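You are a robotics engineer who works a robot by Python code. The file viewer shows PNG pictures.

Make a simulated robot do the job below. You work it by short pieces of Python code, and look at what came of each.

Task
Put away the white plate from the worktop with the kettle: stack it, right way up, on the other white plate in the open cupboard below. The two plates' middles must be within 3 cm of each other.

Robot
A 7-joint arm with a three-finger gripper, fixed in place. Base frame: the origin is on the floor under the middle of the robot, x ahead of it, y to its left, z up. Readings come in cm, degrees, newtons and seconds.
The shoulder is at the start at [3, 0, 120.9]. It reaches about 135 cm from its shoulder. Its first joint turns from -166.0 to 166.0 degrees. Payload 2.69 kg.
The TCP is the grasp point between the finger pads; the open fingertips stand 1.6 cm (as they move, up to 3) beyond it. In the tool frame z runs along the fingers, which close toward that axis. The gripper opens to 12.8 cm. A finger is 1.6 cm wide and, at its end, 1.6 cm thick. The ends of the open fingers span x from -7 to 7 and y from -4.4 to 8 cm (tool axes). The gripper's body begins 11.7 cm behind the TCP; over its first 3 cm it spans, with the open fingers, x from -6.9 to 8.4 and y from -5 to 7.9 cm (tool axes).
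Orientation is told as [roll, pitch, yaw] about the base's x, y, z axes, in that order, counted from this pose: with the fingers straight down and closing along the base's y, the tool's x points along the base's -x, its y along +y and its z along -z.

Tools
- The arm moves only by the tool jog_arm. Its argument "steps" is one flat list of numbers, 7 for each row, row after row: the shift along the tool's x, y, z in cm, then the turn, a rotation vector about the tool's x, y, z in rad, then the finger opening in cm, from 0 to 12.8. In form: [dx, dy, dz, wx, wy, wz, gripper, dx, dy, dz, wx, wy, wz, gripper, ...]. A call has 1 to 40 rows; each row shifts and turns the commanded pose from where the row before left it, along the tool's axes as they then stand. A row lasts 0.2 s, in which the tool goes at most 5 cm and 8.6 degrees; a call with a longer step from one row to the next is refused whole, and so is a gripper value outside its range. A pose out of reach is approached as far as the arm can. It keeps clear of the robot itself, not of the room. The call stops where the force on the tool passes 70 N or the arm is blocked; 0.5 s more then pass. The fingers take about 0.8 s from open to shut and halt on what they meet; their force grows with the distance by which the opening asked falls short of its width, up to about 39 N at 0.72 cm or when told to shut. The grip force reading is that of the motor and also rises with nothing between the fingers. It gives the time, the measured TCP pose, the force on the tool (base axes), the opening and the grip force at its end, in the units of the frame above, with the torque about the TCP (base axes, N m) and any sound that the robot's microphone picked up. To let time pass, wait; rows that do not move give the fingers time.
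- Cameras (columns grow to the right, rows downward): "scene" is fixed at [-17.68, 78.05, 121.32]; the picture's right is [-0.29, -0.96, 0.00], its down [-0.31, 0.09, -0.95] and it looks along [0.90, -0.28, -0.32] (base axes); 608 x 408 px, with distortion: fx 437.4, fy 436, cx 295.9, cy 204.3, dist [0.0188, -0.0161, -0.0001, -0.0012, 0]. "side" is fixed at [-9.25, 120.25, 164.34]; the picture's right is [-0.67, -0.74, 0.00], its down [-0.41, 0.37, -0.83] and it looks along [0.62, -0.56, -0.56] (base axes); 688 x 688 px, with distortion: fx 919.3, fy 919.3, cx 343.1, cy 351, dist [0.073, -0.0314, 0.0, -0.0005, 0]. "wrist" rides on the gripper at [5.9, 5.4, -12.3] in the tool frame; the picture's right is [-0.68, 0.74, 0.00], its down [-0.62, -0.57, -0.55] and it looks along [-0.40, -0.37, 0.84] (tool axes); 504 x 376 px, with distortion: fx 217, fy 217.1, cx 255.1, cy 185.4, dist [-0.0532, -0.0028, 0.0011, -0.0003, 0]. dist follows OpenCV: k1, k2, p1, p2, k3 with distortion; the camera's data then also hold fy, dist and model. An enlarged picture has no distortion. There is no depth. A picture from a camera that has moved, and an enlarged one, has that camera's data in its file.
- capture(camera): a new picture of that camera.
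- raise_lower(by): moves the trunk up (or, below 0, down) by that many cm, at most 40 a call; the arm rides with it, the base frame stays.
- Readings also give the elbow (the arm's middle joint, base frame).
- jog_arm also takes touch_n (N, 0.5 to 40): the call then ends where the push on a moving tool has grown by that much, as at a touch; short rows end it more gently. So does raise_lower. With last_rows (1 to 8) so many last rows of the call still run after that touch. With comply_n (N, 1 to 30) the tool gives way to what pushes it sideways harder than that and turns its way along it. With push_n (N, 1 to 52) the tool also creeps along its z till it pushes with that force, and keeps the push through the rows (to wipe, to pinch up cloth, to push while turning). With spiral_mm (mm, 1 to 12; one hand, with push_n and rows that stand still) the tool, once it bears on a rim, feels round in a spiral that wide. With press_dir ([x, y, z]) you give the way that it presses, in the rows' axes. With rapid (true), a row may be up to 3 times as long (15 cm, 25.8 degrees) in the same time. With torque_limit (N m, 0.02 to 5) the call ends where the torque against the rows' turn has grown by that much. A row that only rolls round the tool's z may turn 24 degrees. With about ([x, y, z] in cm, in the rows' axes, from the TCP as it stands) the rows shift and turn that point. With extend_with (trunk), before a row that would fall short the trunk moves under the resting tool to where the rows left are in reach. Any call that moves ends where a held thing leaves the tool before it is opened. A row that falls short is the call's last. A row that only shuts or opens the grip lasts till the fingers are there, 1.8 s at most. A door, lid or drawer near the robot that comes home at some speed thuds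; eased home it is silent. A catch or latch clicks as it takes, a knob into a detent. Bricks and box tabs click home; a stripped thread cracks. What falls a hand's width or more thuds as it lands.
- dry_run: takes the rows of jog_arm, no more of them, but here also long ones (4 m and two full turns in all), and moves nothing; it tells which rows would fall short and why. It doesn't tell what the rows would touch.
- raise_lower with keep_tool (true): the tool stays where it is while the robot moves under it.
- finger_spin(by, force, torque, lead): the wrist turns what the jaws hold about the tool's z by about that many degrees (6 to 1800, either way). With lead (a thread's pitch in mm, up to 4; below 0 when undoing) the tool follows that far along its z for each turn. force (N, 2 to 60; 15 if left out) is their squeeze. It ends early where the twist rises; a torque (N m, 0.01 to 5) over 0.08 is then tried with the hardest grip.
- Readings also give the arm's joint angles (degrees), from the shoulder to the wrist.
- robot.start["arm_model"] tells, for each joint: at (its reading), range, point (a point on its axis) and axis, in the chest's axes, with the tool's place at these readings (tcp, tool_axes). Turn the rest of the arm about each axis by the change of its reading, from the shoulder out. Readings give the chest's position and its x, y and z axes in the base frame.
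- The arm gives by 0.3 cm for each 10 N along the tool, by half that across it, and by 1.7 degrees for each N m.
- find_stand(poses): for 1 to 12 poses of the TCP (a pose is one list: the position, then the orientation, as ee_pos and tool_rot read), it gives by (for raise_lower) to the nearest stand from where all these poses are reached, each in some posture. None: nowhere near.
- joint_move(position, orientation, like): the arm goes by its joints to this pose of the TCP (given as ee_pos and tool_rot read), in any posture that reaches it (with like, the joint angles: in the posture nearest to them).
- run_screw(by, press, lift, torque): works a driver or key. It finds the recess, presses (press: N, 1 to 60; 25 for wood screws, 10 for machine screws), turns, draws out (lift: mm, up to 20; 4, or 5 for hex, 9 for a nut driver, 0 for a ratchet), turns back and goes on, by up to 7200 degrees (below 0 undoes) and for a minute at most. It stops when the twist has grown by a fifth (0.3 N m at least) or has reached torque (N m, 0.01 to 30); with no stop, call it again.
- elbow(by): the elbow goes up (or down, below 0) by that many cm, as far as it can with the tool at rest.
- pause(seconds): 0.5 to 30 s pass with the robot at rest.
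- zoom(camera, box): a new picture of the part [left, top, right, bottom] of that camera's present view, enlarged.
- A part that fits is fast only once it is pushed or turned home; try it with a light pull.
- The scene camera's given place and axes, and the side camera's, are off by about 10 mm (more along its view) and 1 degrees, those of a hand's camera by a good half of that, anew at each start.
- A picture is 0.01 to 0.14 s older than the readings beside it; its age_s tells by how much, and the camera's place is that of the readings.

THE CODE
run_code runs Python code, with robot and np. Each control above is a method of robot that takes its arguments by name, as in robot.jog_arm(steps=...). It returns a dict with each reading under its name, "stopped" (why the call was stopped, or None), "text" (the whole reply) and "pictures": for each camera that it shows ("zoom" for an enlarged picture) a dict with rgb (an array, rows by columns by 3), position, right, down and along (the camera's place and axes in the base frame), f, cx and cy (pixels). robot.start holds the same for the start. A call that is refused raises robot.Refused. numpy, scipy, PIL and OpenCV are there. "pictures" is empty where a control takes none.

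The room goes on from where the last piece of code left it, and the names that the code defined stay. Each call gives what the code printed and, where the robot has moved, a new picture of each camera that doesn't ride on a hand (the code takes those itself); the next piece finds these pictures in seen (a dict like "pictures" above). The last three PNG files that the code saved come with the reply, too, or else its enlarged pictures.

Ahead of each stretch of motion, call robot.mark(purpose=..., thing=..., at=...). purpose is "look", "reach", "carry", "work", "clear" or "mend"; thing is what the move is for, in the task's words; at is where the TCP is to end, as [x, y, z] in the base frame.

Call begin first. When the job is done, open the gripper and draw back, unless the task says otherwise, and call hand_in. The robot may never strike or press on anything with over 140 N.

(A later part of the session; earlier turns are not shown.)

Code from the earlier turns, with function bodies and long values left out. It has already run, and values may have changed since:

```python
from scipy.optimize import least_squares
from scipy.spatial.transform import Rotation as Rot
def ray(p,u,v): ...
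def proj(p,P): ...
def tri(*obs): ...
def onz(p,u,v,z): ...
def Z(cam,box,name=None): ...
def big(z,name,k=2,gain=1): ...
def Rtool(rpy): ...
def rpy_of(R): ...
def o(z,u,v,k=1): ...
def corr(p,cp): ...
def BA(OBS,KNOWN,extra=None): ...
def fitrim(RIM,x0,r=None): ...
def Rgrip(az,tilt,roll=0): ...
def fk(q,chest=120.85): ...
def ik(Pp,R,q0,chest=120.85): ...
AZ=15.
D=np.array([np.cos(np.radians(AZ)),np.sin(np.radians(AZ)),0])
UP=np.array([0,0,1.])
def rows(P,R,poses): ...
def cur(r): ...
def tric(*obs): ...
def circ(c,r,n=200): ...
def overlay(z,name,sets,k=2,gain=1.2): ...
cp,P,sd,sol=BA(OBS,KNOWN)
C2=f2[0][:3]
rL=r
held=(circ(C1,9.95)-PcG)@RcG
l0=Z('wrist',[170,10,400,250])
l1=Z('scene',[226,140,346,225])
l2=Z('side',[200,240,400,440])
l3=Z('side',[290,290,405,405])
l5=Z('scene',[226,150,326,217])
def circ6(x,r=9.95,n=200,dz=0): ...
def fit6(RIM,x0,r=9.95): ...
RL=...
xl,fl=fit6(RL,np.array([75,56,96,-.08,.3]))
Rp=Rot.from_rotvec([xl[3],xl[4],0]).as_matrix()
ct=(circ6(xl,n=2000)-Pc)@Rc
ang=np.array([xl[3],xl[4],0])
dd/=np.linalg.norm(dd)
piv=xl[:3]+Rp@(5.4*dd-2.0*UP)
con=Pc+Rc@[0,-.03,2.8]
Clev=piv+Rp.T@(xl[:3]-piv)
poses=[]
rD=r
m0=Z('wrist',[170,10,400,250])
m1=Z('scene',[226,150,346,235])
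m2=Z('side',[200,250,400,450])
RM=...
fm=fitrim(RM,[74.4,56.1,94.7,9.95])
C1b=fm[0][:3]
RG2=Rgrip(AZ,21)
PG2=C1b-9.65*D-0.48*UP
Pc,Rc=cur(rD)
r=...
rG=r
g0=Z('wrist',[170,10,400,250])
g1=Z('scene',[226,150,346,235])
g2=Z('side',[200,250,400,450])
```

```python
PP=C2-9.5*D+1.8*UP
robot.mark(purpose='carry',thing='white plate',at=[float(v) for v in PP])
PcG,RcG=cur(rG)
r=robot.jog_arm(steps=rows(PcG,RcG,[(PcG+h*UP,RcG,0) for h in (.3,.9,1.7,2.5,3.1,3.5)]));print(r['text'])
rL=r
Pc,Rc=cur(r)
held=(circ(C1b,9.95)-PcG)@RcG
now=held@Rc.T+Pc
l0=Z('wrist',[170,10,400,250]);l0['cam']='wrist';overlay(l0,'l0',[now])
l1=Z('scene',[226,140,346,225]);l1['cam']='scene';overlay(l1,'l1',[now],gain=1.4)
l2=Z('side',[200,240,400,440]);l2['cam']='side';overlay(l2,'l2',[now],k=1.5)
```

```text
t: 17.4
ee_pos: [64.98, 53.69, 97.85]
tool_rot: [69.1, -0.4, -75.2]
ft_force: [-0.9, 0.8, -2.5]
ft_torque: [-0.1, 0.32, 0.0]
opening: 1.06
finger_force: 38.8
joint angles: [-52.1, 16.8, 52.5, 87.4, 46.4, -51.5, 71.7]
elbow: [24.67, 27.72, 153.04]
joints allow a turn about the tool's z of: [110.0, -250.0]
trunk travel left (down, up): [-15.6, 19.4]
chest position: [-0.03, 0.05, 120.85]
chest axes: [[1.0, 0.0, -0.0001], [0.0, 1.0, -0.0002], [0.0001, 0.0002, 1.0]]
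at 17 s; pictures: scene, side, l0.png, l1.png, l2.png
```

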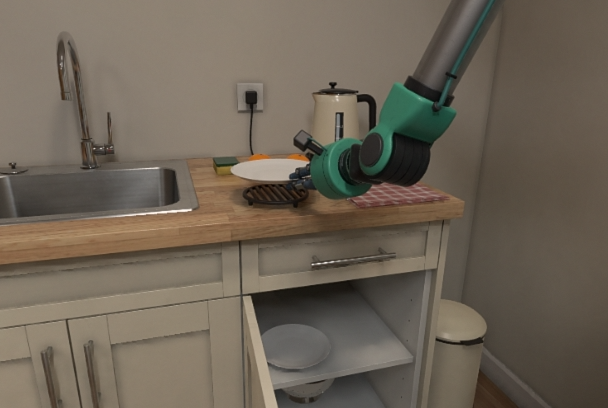

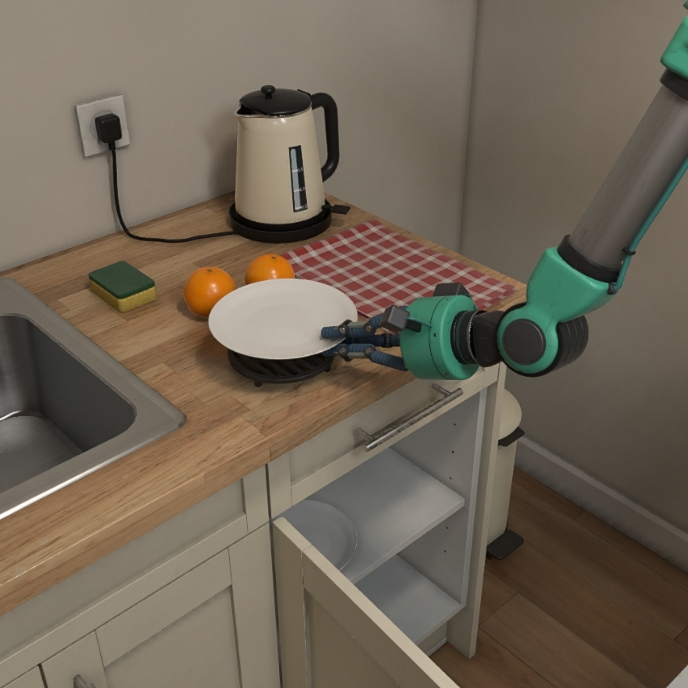

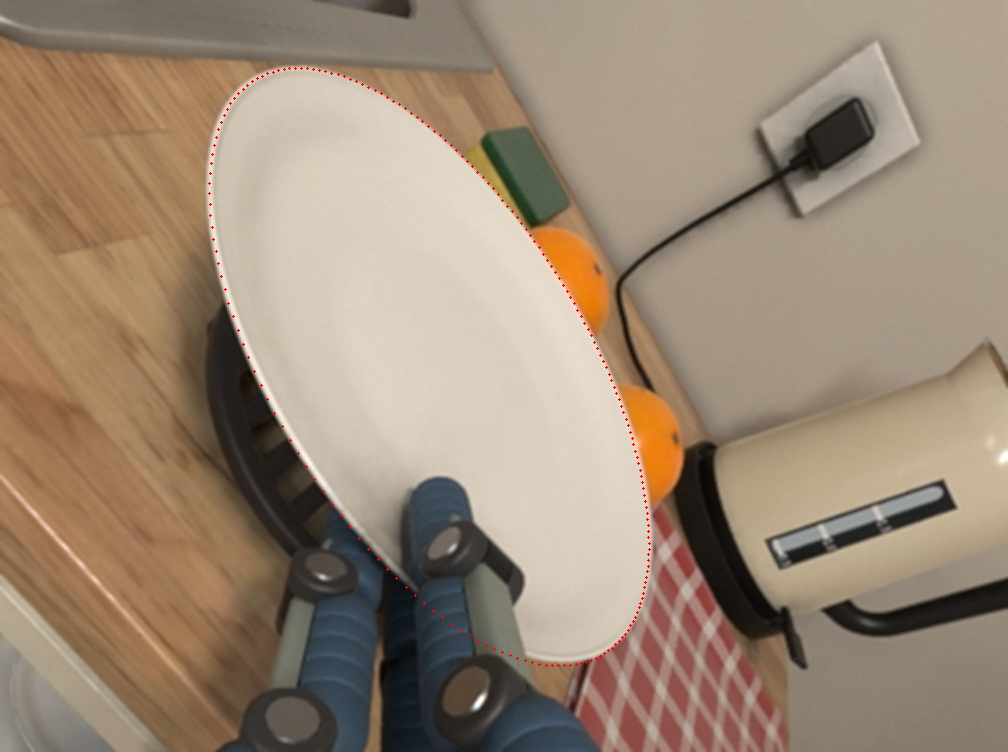

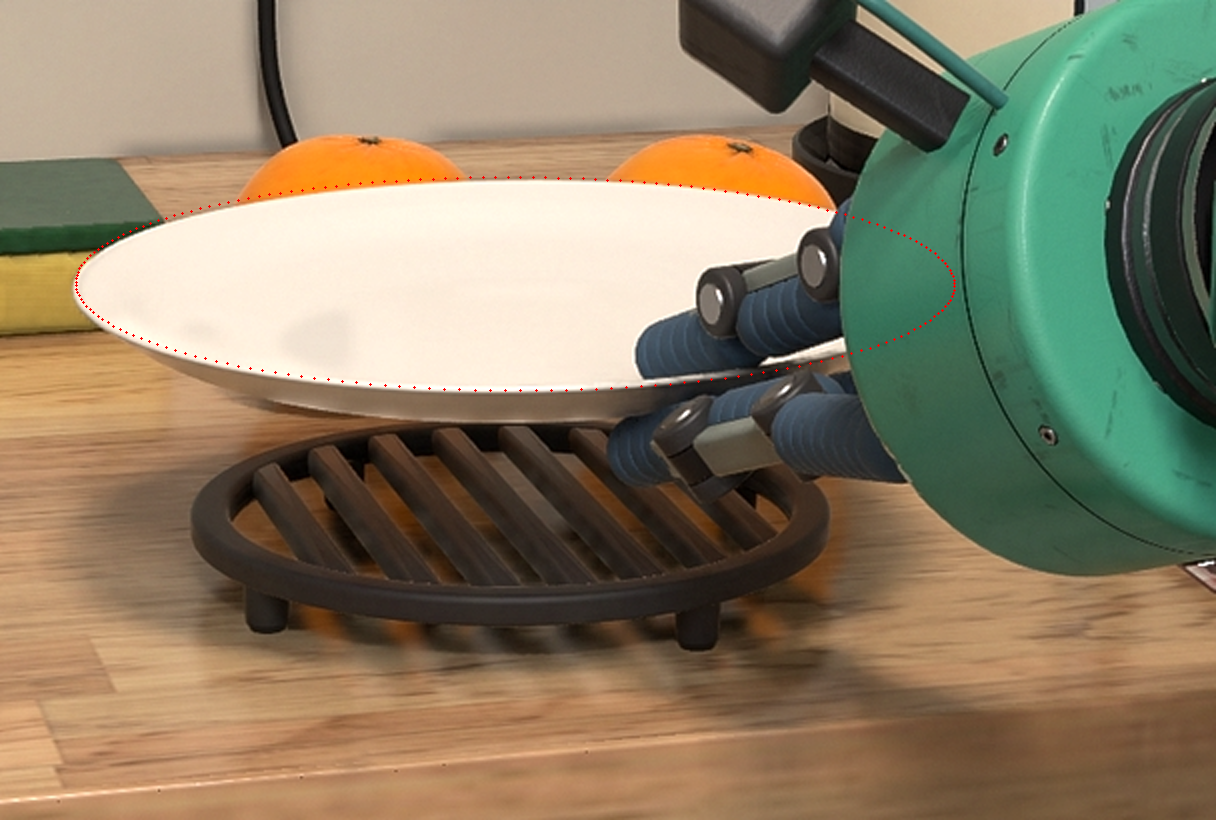

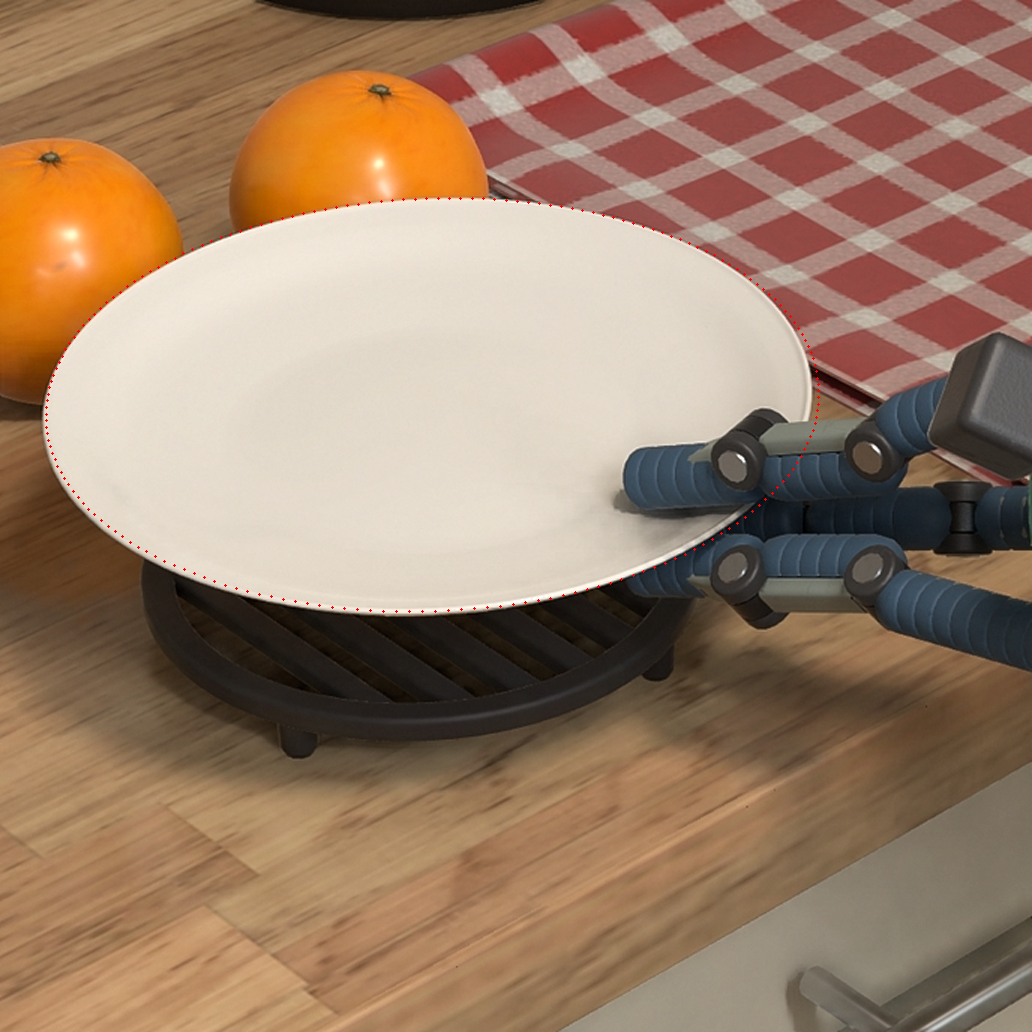

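```python
from scipy.interpolate import BSpline
CT=RcG.T@(C1b-PcG);NT=RcG.T@UP;print(CT,NT)
Pc,Rc=cur(rL);Cn=Pc+Rc@CT
LEFT=np.cross(UP,D)
Rend=Rot.from_rotvec(LEFT*np.radians(3)).as_matrix()@RcG
ctrl=np.array([Cn,Cn+[-10,-2.6,1],[47.5,49,100],[48,47.5,82],[48,46,68],[51,45,53],[70,47.5,53.5],C2+[-1,-.27,5.5]])
k=3;n=len(ctrl);kn=np.r_[[0]*k,np.linspace(0,1,n-k+1),[1]*k]
cur_=BSpline(kn,ctrl,k)(np.linspace(0,1,2000));L=np.r_[0,np.cumsum(np.linalg.norm(np.diff(cur_,axis=0),axis=1))];print(L[-1])
N=36;v=np.minimum(1,np.minimum(np.arange(1,N+1),np.arange(N,0,-1))/6.);sv=np.cumsum(v)/v.sum()
poses=[];rv=Rot.from_matrix(Rend@Rc.T).as_rotvec();q=np.array(rL['joint angles'])
for t in sv:
    c=np.array([np.interp(t*L[-1],L,cur_[:,i]) for i in range(3)])
    R=Rot.from_rotvec(rv*np.clip((t-.6)/.4,0,1)).as_matrix()@Rc
    poses.append((c-R@CT,R,0))
    q,e=ik(poses[-1][0],R,q)
    print(c,poses[-1][0],q.round(0),fk(q)[2][5].round(0),round(e,2))
carry=rows(Pc,Rc,poses)
print(robot.dry_run(steps=carry)['text'])
```

```text
[0.08 3.81 8.57] [-0.01  0.93 -0.36]
94.21884245967476
[73.53 56.04 98.4 ] [64.49 53.56 97.9 ] [-52.  17.  53.  88.  47. -52.  72.] [ 39.  47. 108.] 0.0
[72.55 55.78 98.5 ] [63.52 53.31 97.99] [-53.  16.  53.  89.  47. -52.  72.] [ 38.  47. 108.] 0.0
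[71.09 55.4  98.63] [62.05 52.92 98.13] [-54.  15.  53.  90.  48. -53.  72.] [ 37.  46. 108.] 0.0
[69.13 54.88 98.79] [60.1  52.41 98.28] [-55.  13.  54.  92.  49. -54.  73.] [ 35.  46. 108.] 0.0
[66.69 54.23 98.95] [57.66 51.76 98.44] [-57.  12.  55.  94.  50. -55.  74.] [ 32.  45. 108.] 0.0
[63.76 53.44 99.06] [54.72 50.96 98.56] [-59.  10.  56.  97.  51. -57.  74.] [ 29.  44. 109.] 0.0
[60.83 52.63 99.04] [51.8  50.16 98.54] [-62.   8.  56.  99.  53. -58.  75.] [ 26.  44. 109.] 0.0
[57.91 51.8  98.83] [48.88 49.33 98.32] [-64.   7.  57. 101.  55. -60.  76.] [ 24.  43. 108.] 0.0
[55.05 50.96 98.3 ] [46.01 48.48 97.8 ] [-67.   6.  58. 103.  57. -62.  78.] [ 21.  42. 108.] 0.0
[52.34 50.1  97.24] [43.3  47.63 96.73] [-70.   6.  59. 104.  59. -63.  80.] [ 18.  41. 107.] 0.0
[50.14 49.31 95.33] [41.1  46.84 94.82] [-72.   7.  61. 104.  61. -65.  82.] [ 16.  40. 105.] 0.0
[48.77 48.69 92.7 ] [39.74 46.22 92.19] [-74.   9.  63. 103.  61. -66.  84.] [ 14.  40. 102.] 0.0
[48.12 48.24 89.77] [39.09 45.76 89.26] [-75.  12.  65. 100.  61. -68.  87.] [14. 39. 99.] 0.0
[47.91 47.89 86.76] [38.87 45.42 86.25] [-75.  15.  66.  98.  60. -69.  89.] [14. 39. 96.] 0.0
[47.9  47.6  83.73] [38.86 45.13 83.23] [-75.  19.  68.  95.  60. -70.  91.] [14. 39. 93.] 0.0
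[47.94 47.31 80.71] [38.91 44.84 80.2 ] [-75.  22.  69.  92.  59. -71.  92.] [14. 38. 90.] 0.0
[47.99 47.02 77.68] [38.96 44.55 77.18] [-74.  26.  70.  88.  58. -71.  94.] [14. 38. 87.] 0.0
[48.06 46.72 74.66] [39.03 44.25 74.16] [-74.  30.  71.  85.  58. -72.  95.] [14. 38. 84.] 0.0
[48.2  46.43 71.64] [39.16 43.96 71.13] [-74.  34.  72.  82.  57. -73.  96.] [14. 37. 81.] 0.0
[48.42 46.15 68.62] [39.39 43.68 68.11] [-73.  38.  72.  78.  56. -73.  97.] [14. 37. 78.] 0.0
[48.78 45.9  65.61] [39.74 43.43 65.11] [-73.  42.  72.  75.  56. -74.  97.] [14. 37. 75.] 0.0
[49.42 45.7  62.65] [40.38 43.22 62.19] [-72.  46.  72.  71.  55. -74.  97.] [15. 37. 72.] 0.0
[50.58 45.58 59.85] [41.54 43.11 59.43] [-70.  50.  71.  68.  53. -74.  97.] [16. 37. 70.] 0.0
[52.44 45.6  57.47] [43.4  43.13 57.1 ] [-67.  53.  70.  65.  50. -74.  97.] [18. 37. 67.] 0.0
[54.94 45.77 55.77] [45.9  43.29 55.44] [-64.  56.  69.  63.  48. -73.  95.] [21. 37. 66.] 0.0
[57.79 46.04 54.75] [48.74 43.56 54.47] [-61.  57.  68.  61.  45. -72.  94.] [24. 37. 65.] 0.0
[60.74 46.38 54.13] [51.7  43.9  53.89] [-58.  59.  67.  59.  42. -71.  93.] [27. 37. 65.] 0.0
[63.73 46.76 53.72] [54.68 44.28 53.54] [-55.  60.  65.  58.  39. -69.  91.] [30. 38. 64.] 0.0
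[66.73 47.17 53.43] [57.68 44.7  53.29] [-52.  61.  64.  56.  37. -67.  90.] [33. 38. 64.] 0.0
[69.72 47.62 53.18] [60.67 45.14 53.08] [-50.  62.  62.  55.  35. -65.  89.] [36. 39. 64.] 0.0
[72.72 48.09 52.93] [63.67 45.61 52.88] [-47.  63.  60.  53.  34. -63.  87.] [39. 39. 64.] 0.0
[75.2  48.5  52.71] [66.16 46.02 52.7 ] [-46.  64.  59.  51.  33. -61.  86.] [41. 40. 64.] 0.0
[77.19 48.84 52.51] [68.14 46.37 52.53] [-45.  65.  57.  50.  32. -60.  85.] [43. 40. 64.] 0.0
[78.68 49.11 52.35] [69.63 46.63 52.39] [-44.  66.  56.  49.  31. -58.  85.] [45. 40. 64.] 0.0
[79.67 49.29 52.23] [70.62 46.81 52.28] [-43.  67.  56.  48.  31. -58.  84.] [46. 40. 64.] 0.0
[80.16 49.38 52.16] [71.11 46.9  52.23] [-43.  67.  55.  48.  31. -57.  84.] [46. 40. 64.] 0.0
every row is in reach
at 17 s; pictures: scene, side
```

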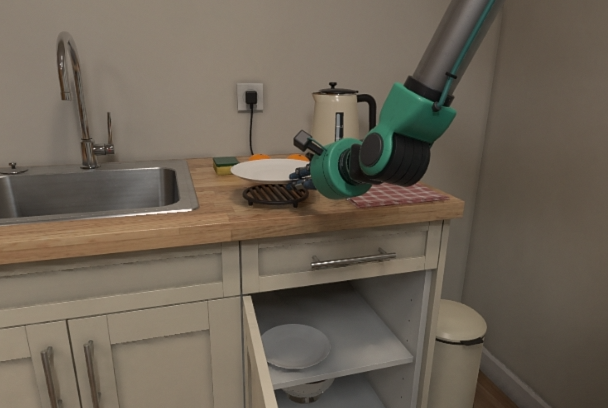

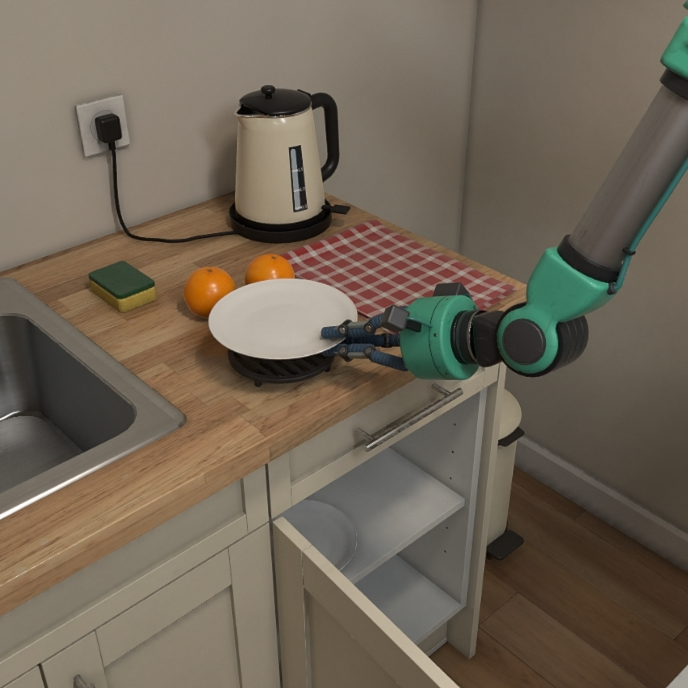

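```python
robot.mark(purpose='carry',thing='white plate',at=[float(v) for v in PP])
r=robot.jog_arm(steps=carry);print(r['text']);rH=r
Pc,Rc=cur(r);print('plate',Pc+Rc@CT,Rc@NT)
now=held@Rc.T+Pc
h0=Z('wrist',[130,0,400,260]);h0['cam']='wrist';overlay(h0,'h0',[now,circ(C2,9.95)],gain=1.5)
h1=Z('scene',[240,280,400,400]);h1['cam']='scene';overlay(h1,'h1',[now,circ(C2,9.95)],gain=1.6)
h2=Z('side',[250,440,450,640]);h2['cam']='side';overlay(h2,'h2',[now,circ(C2,9.95)],k=1.5,gain=1.5)
```

```text
t: 25.0
ee_pos: [70.94, 46.97, 52.08]
tool_rot: [65.5, -0.3, -75.0]
ft_force: [0.8, -0.8, -4.2]
ft_torque: [-0.04, 0.31, -0.01]
opening: 1.06
finger_force: 38.3
joint angles: [-43.0, 66.4, 57.0, 46.4, 30.8, -56.6, 83.9]
elbow: [36.41, 31.16, 113.11]
joints allow a turn about the tool's z of: [90.0, -260.0]
trunk travel left (down, up): [-15.6, 19.4]
chest position: [0.0, 0.06, 120.85]
chest axes: [[1.0, 0.0, -0.0004], [0.0, 1.0, -0.0002], [0.0004, 0.0002, 1.0]]
plate [79.98 49.47 52.  ] [0.05 0.01 1.  ]
at 25 s; pictures: scene, side, h0.png, h1.png, h2.png
```

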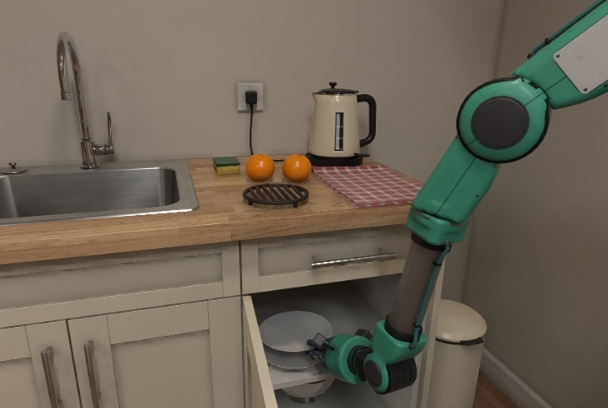

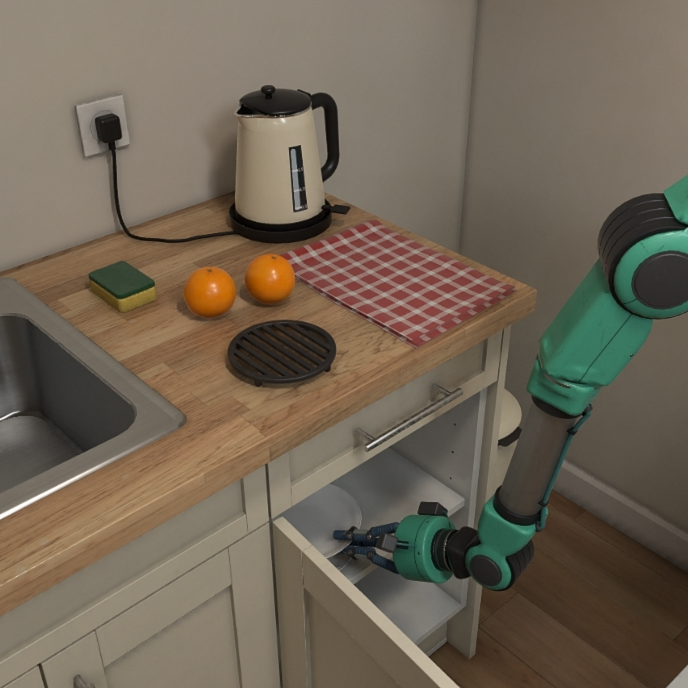

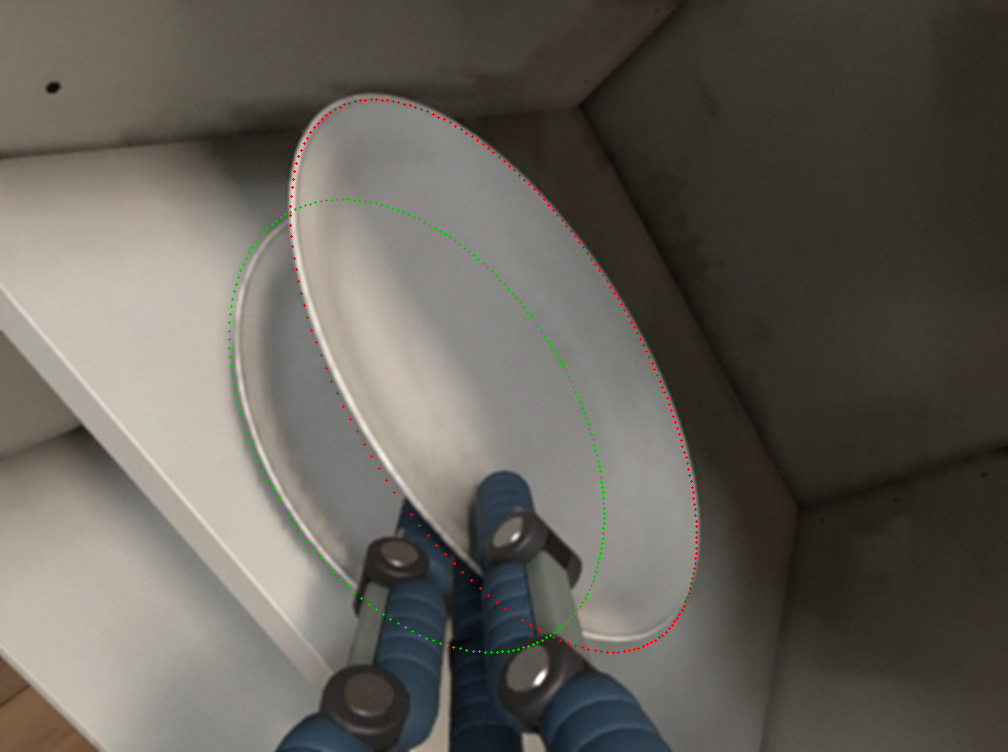

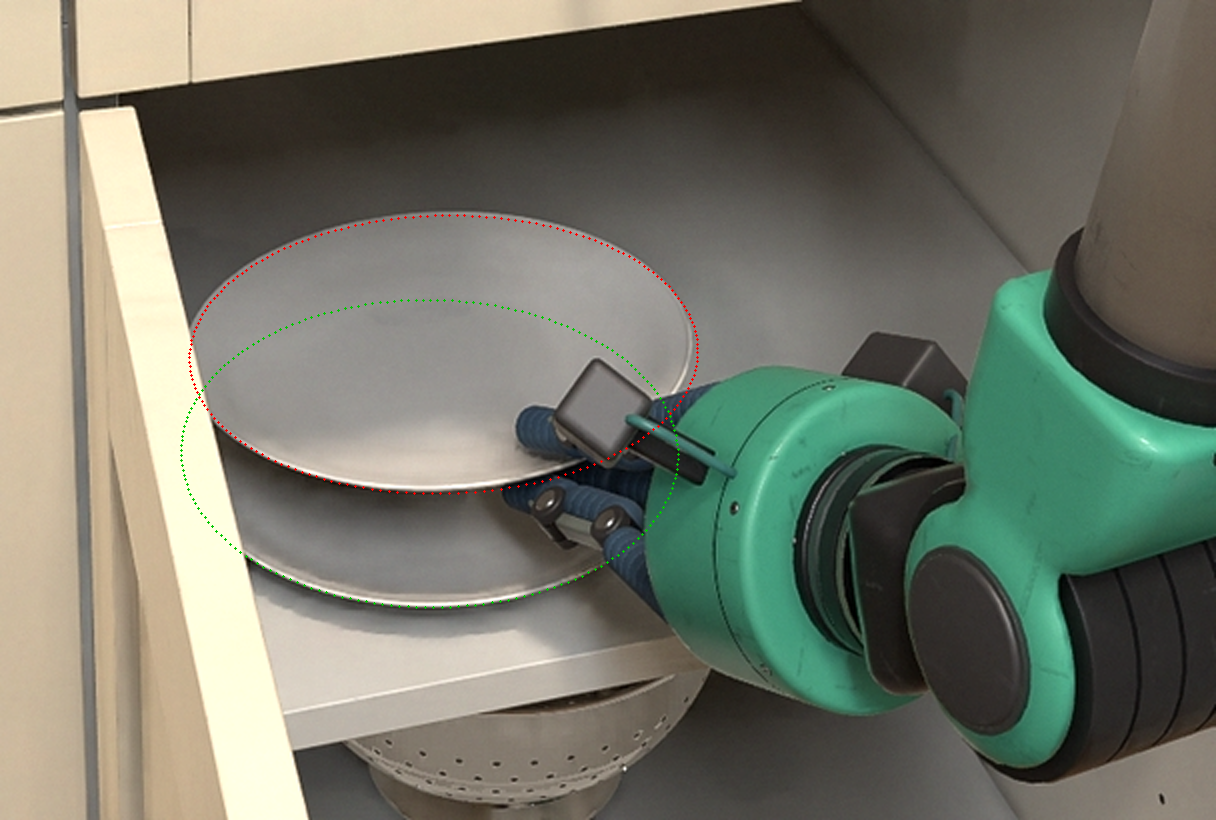

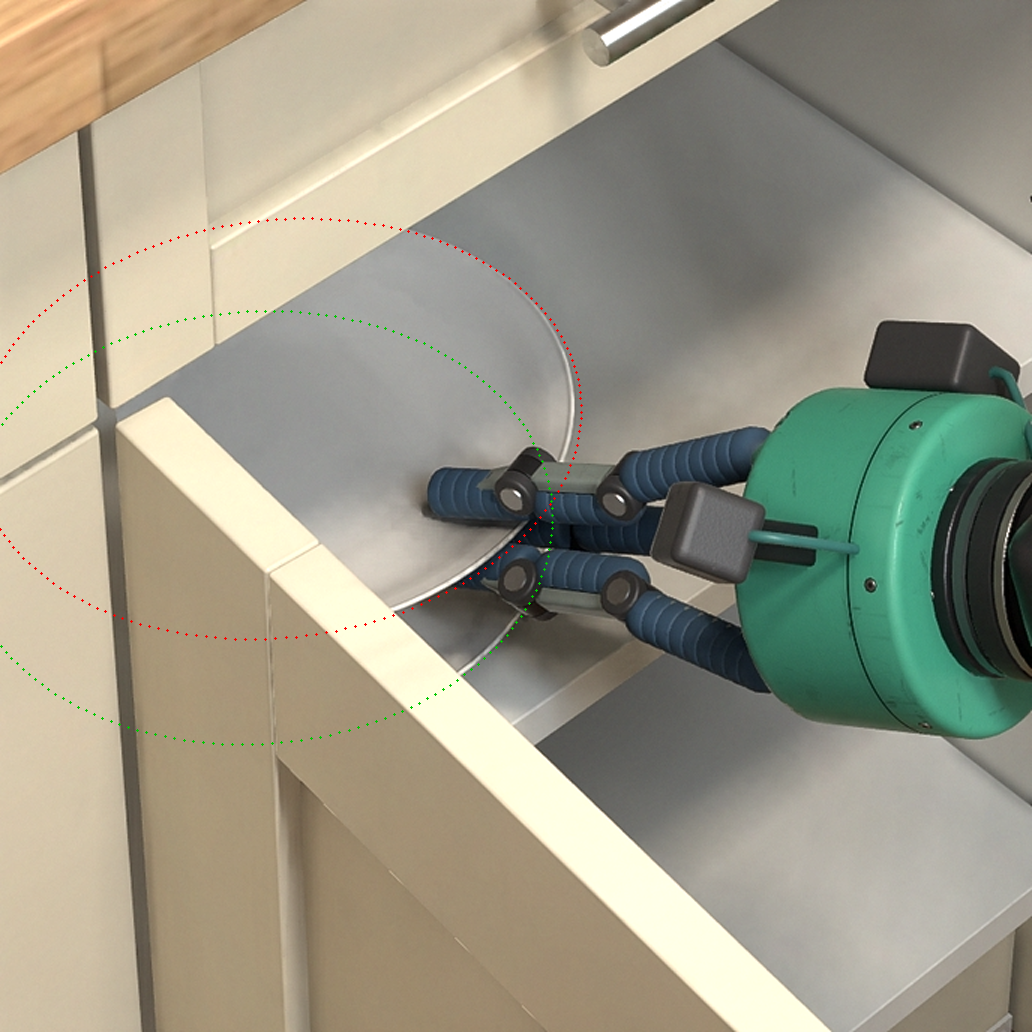

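```python
Pc,Rc=cur(rH)
Rpl=Rot.from_rotvec(LEFT*np.radians(7.5)).as_matrix()@RcG
def tcp_at(h,a=-.15): return C2+a*D+h*UP-Rpl@CT
rv=Rot.from_matrix(Rpl@Rc.T).as_rotvec()
tg=tcp_at(2.5)
poses=[]
for t,tz in ((.25,.12),(.6,.38),(.88,.7),(1,1)):
    p=Pc+(tg-Pc)*[t,t,tz];poses.append((p,Rot.from_rotvec(rv*t).as_matrix()@Rc,0))
robot.mark(purpose='carry',thing='white plate',at=[float(v) for v in tcp_at(1.5)])
r=robot.jog_arm(steps=rows(Pc,Rc,poses));print(r['text'])
Pc,Rc=cur(r);print('plate',Pc+Rc@CT-C2,Rc@NT)
if r['ft_torque'][1]>.15:
    r=robot.jog_arm(steps=rows(Pc,Rc,[(Pc-UP*h,Rc,0) for h in np.arange(.2,1.61,.2)]),touch_n=2);print(r['text'])
rT=r
Pc,Rc=cur(r);print('plate',Pc+Rc@CT-C2,Rc@NT)
now=held@Rc.T+Pc
h0=Z('wrist',[130,0,400,260]);h0['cam']='wrist';overlay(h0,'h0',[now,circ(C2,9.95)],gain=1.5)
h1=Z('scene',[246,305,356,385]);h1['cam']='scene';overlay(h1,'h1',[now,circ(C2,9.95)],gain=1.6)
h2=Z('side',[275,480,405,610]);h2['cam']='side';overlay(h2,'h2',[now,circ(C2,9.95)],k=1.5,gain=1.5)
```

```text
t: 26.2
ee_pos: [72.13, 47.3, 49.89]
tool_rot: [61.3, 0.0, -75.5]
ft_force: [-0.5, -0.3, -3.5]
ft_torque: [-0.05, 0.28, 0.0]
opening: 1.06
finger_force: 38.3
joint angles: [-42.2, 68.3, 54.7, 45.2, 31.5, -50.9, 83.0]
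elbow: [36.99, 31.25, 112.44]
joints allow a turn about the tool's z of: [90.0, -260.0]
trunk travel left (down, up): [-15.6, 19.4]
chest position: [-0.02, 0.04, 120.85]
chest axes: [[1.0, 0.0, -0.0002], [0.0, 1.0, -0.0001], [0.0002, 0.0001, 1.0]]
plate [-0.    0.07  2.46] [0.12 0.03 0.99]
t: 28.5
ee_pos: [72.17, 47.21, 48.57]
tool_rot: [61.6, 0.0, -75.4]
ft_force: [0.0, -0.2, -1.8]
ft_torque: [-0.03, 0.12, 0.02]
opening: 1.06
finger_force: 38.6
joint angles: [-42.2, 70.5, 54.0, 43.7, 31.6, -51.3, 82.9]
elbow: [37.25, 30.76, 110.92]
joints allow a turn about the tool's z of: [90.0, -260.0]
trunk travel left (down, up): [-15.6, 19.4]
chest position: [-0.02, 0.05, 120.85]
chest axes: [[1.0, 0.0, -0.0002], [0.0, 1.0, -0.0002], [0.0002, 0.0002, 1.0]]
stopped in row 8: the force on the tool changed by as much as was asked; the commanded pose now lies on the row's line, as far along as the tool got
plate [ 0.04 -0.    1.19] [0.12 0.03 0.99]
at 28 s; pictures: scene, side, h0.png, h1.png, h2.png
```

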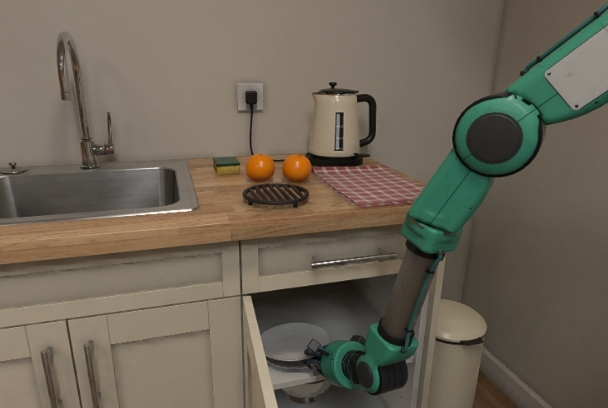

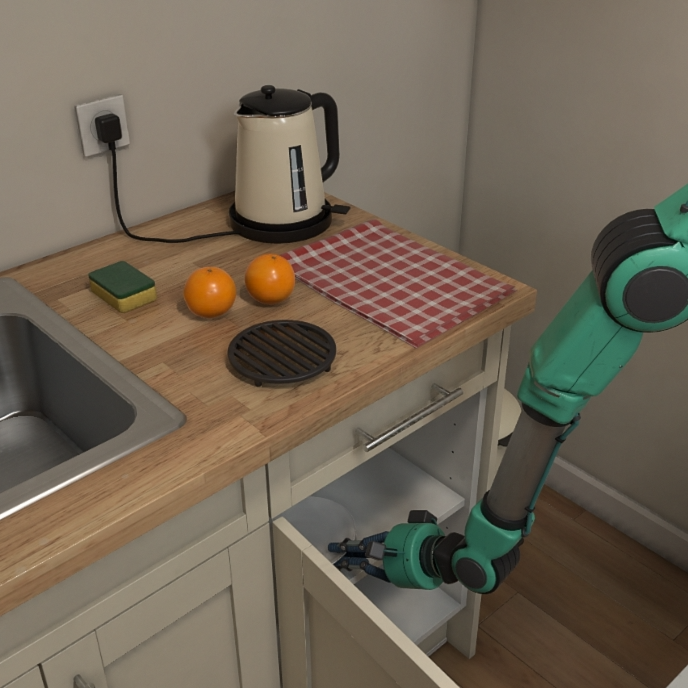

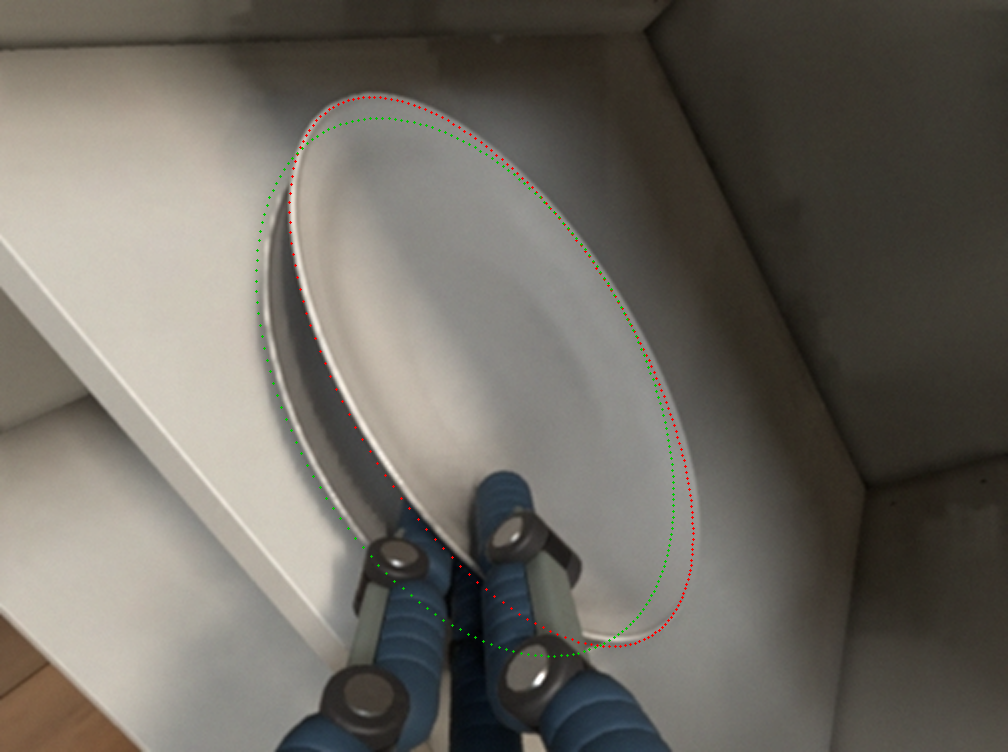

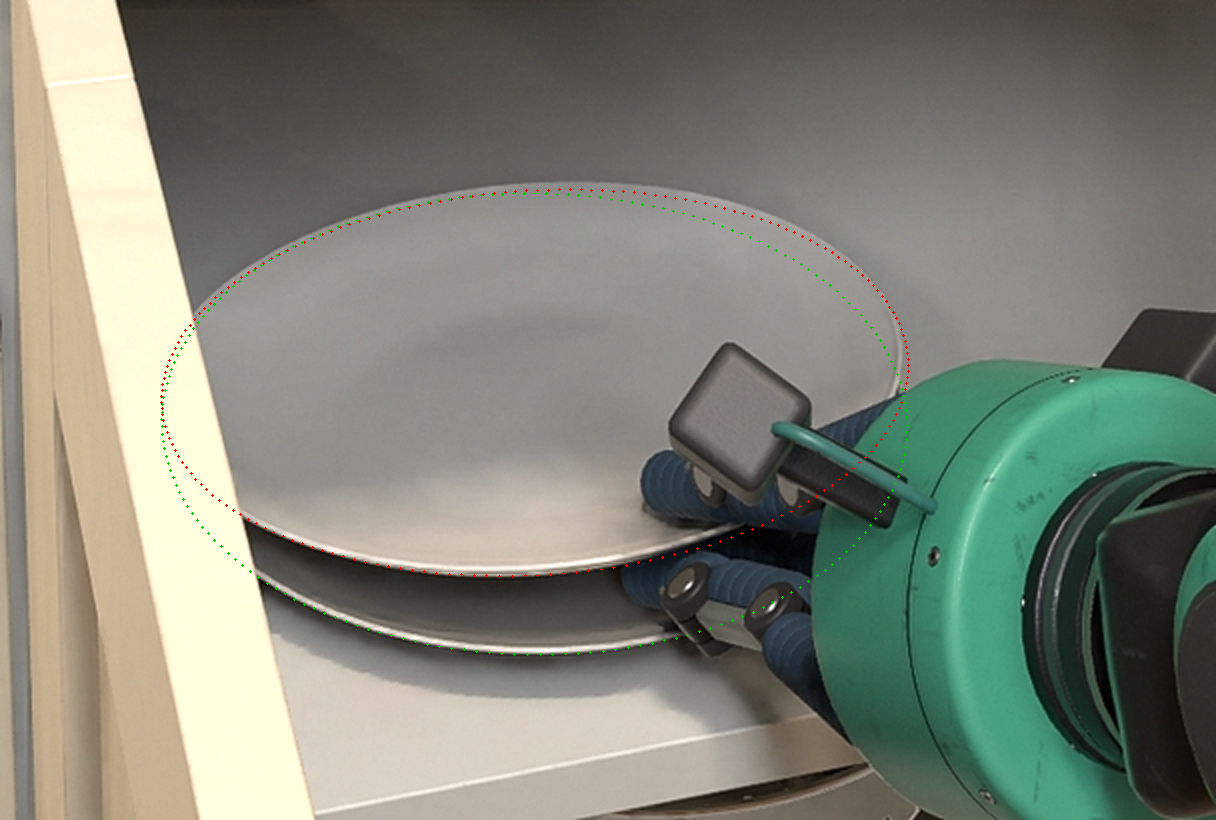

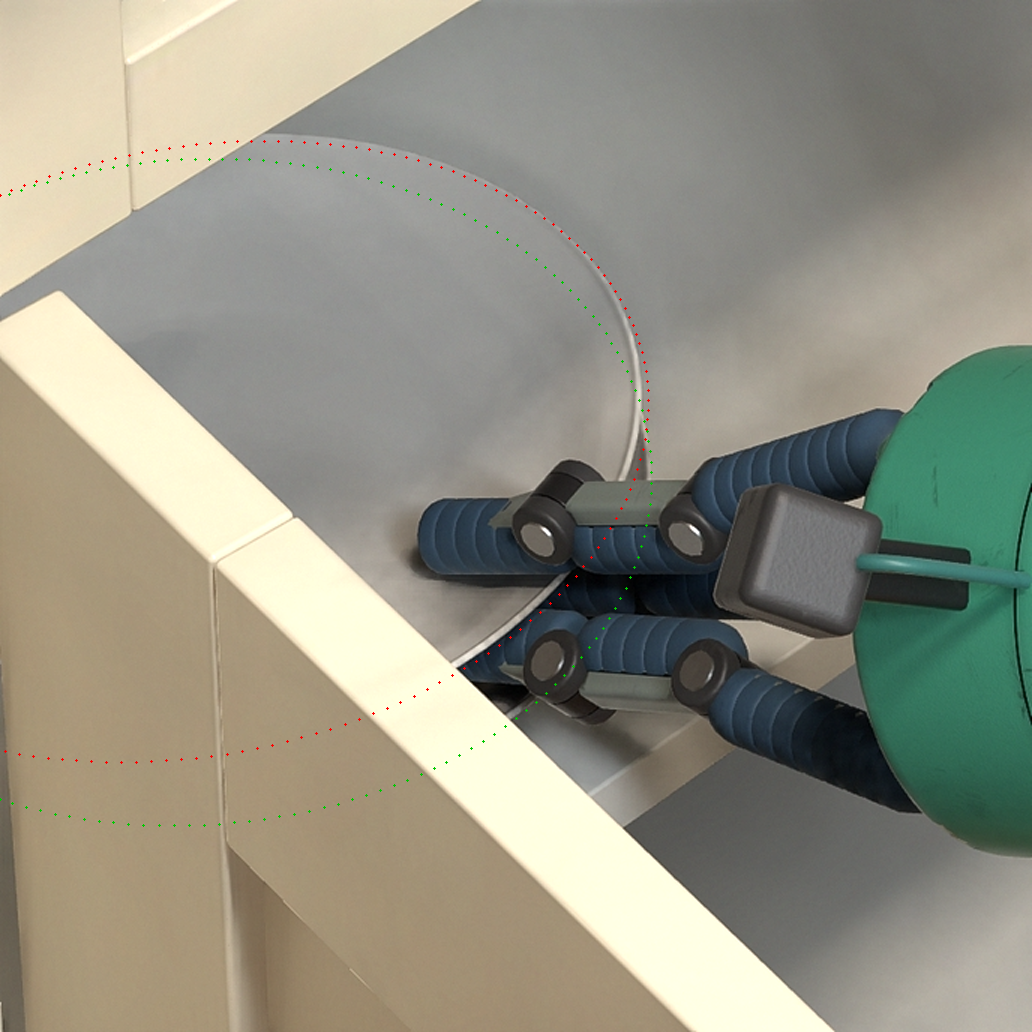

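```python
PT,RT=cur(rT)
robot.mark(purpose='clear',thing='white plate',at=[float(v) for v in PT-20*D+5*UP])
poses=[(PT+a*D+h*UP,RT,2.0) for a,h in ((0,.03),(0,.08),(-.05,.15),(-.35,.32),(-.85,.6),(-1.4,.88),(-1.9,1.12),(-2.25,1.2))]
r=robot.jog_arm(steps=rows(PT,RT,poses));print(r['text']);rO=r
Pc,Rc=cur(r);print((Pc-PT)@D,(Pc-PT)[2])
h0=Z('wrist',[130,0,400,260]);h0['cam']='wrist';overlay(h0,'h0',[now,circ(C2,9.95)],gain=1.5)
h1=Z('scene',[246,305,356,385]);h1['cam']='scene';overlay(h1,'h1',[now,circ(C2,9.95)],gain=1.6)
h2=Z('side',[275,480,405,610]);h2['cam']='side';overlay(h2,'h2',[now,circ(C2,9.95)],k=1.5,gain=1.5)
```

```text
t: 30.8
ee_pos: [70.15, 46.57, 49.78]
tool_rot: [61.1, 0.2, -75.4]
ft_force: [-0.5, -0.2, -1.5]
ft_torque: [-0.01, 0.03, 0.0]
opening: 1.97
finger_force: 0.3
joint angles: [-43.0, 67.3, 56.2, 46.5, 31.6, -52.5, 84.2]
elbow: [36.74, 31.35, 112.46]
joints allow a turn about the tool's z of: [90.0, -260.0]
trunk travel left (down, up): [-15.6, 19.4]
chest position: [-0.03, 0.05, 120.85]
chest axes: [[1.0, 0.0, -0.0001], [0.0, 1.0, -0.0001], [0.0001, 0.0001, 1.0]]
-2.1168143579695275 1.2100000000000009
at 31 s; pictures: scene, side, h0.png, h1.png, h2.png
```

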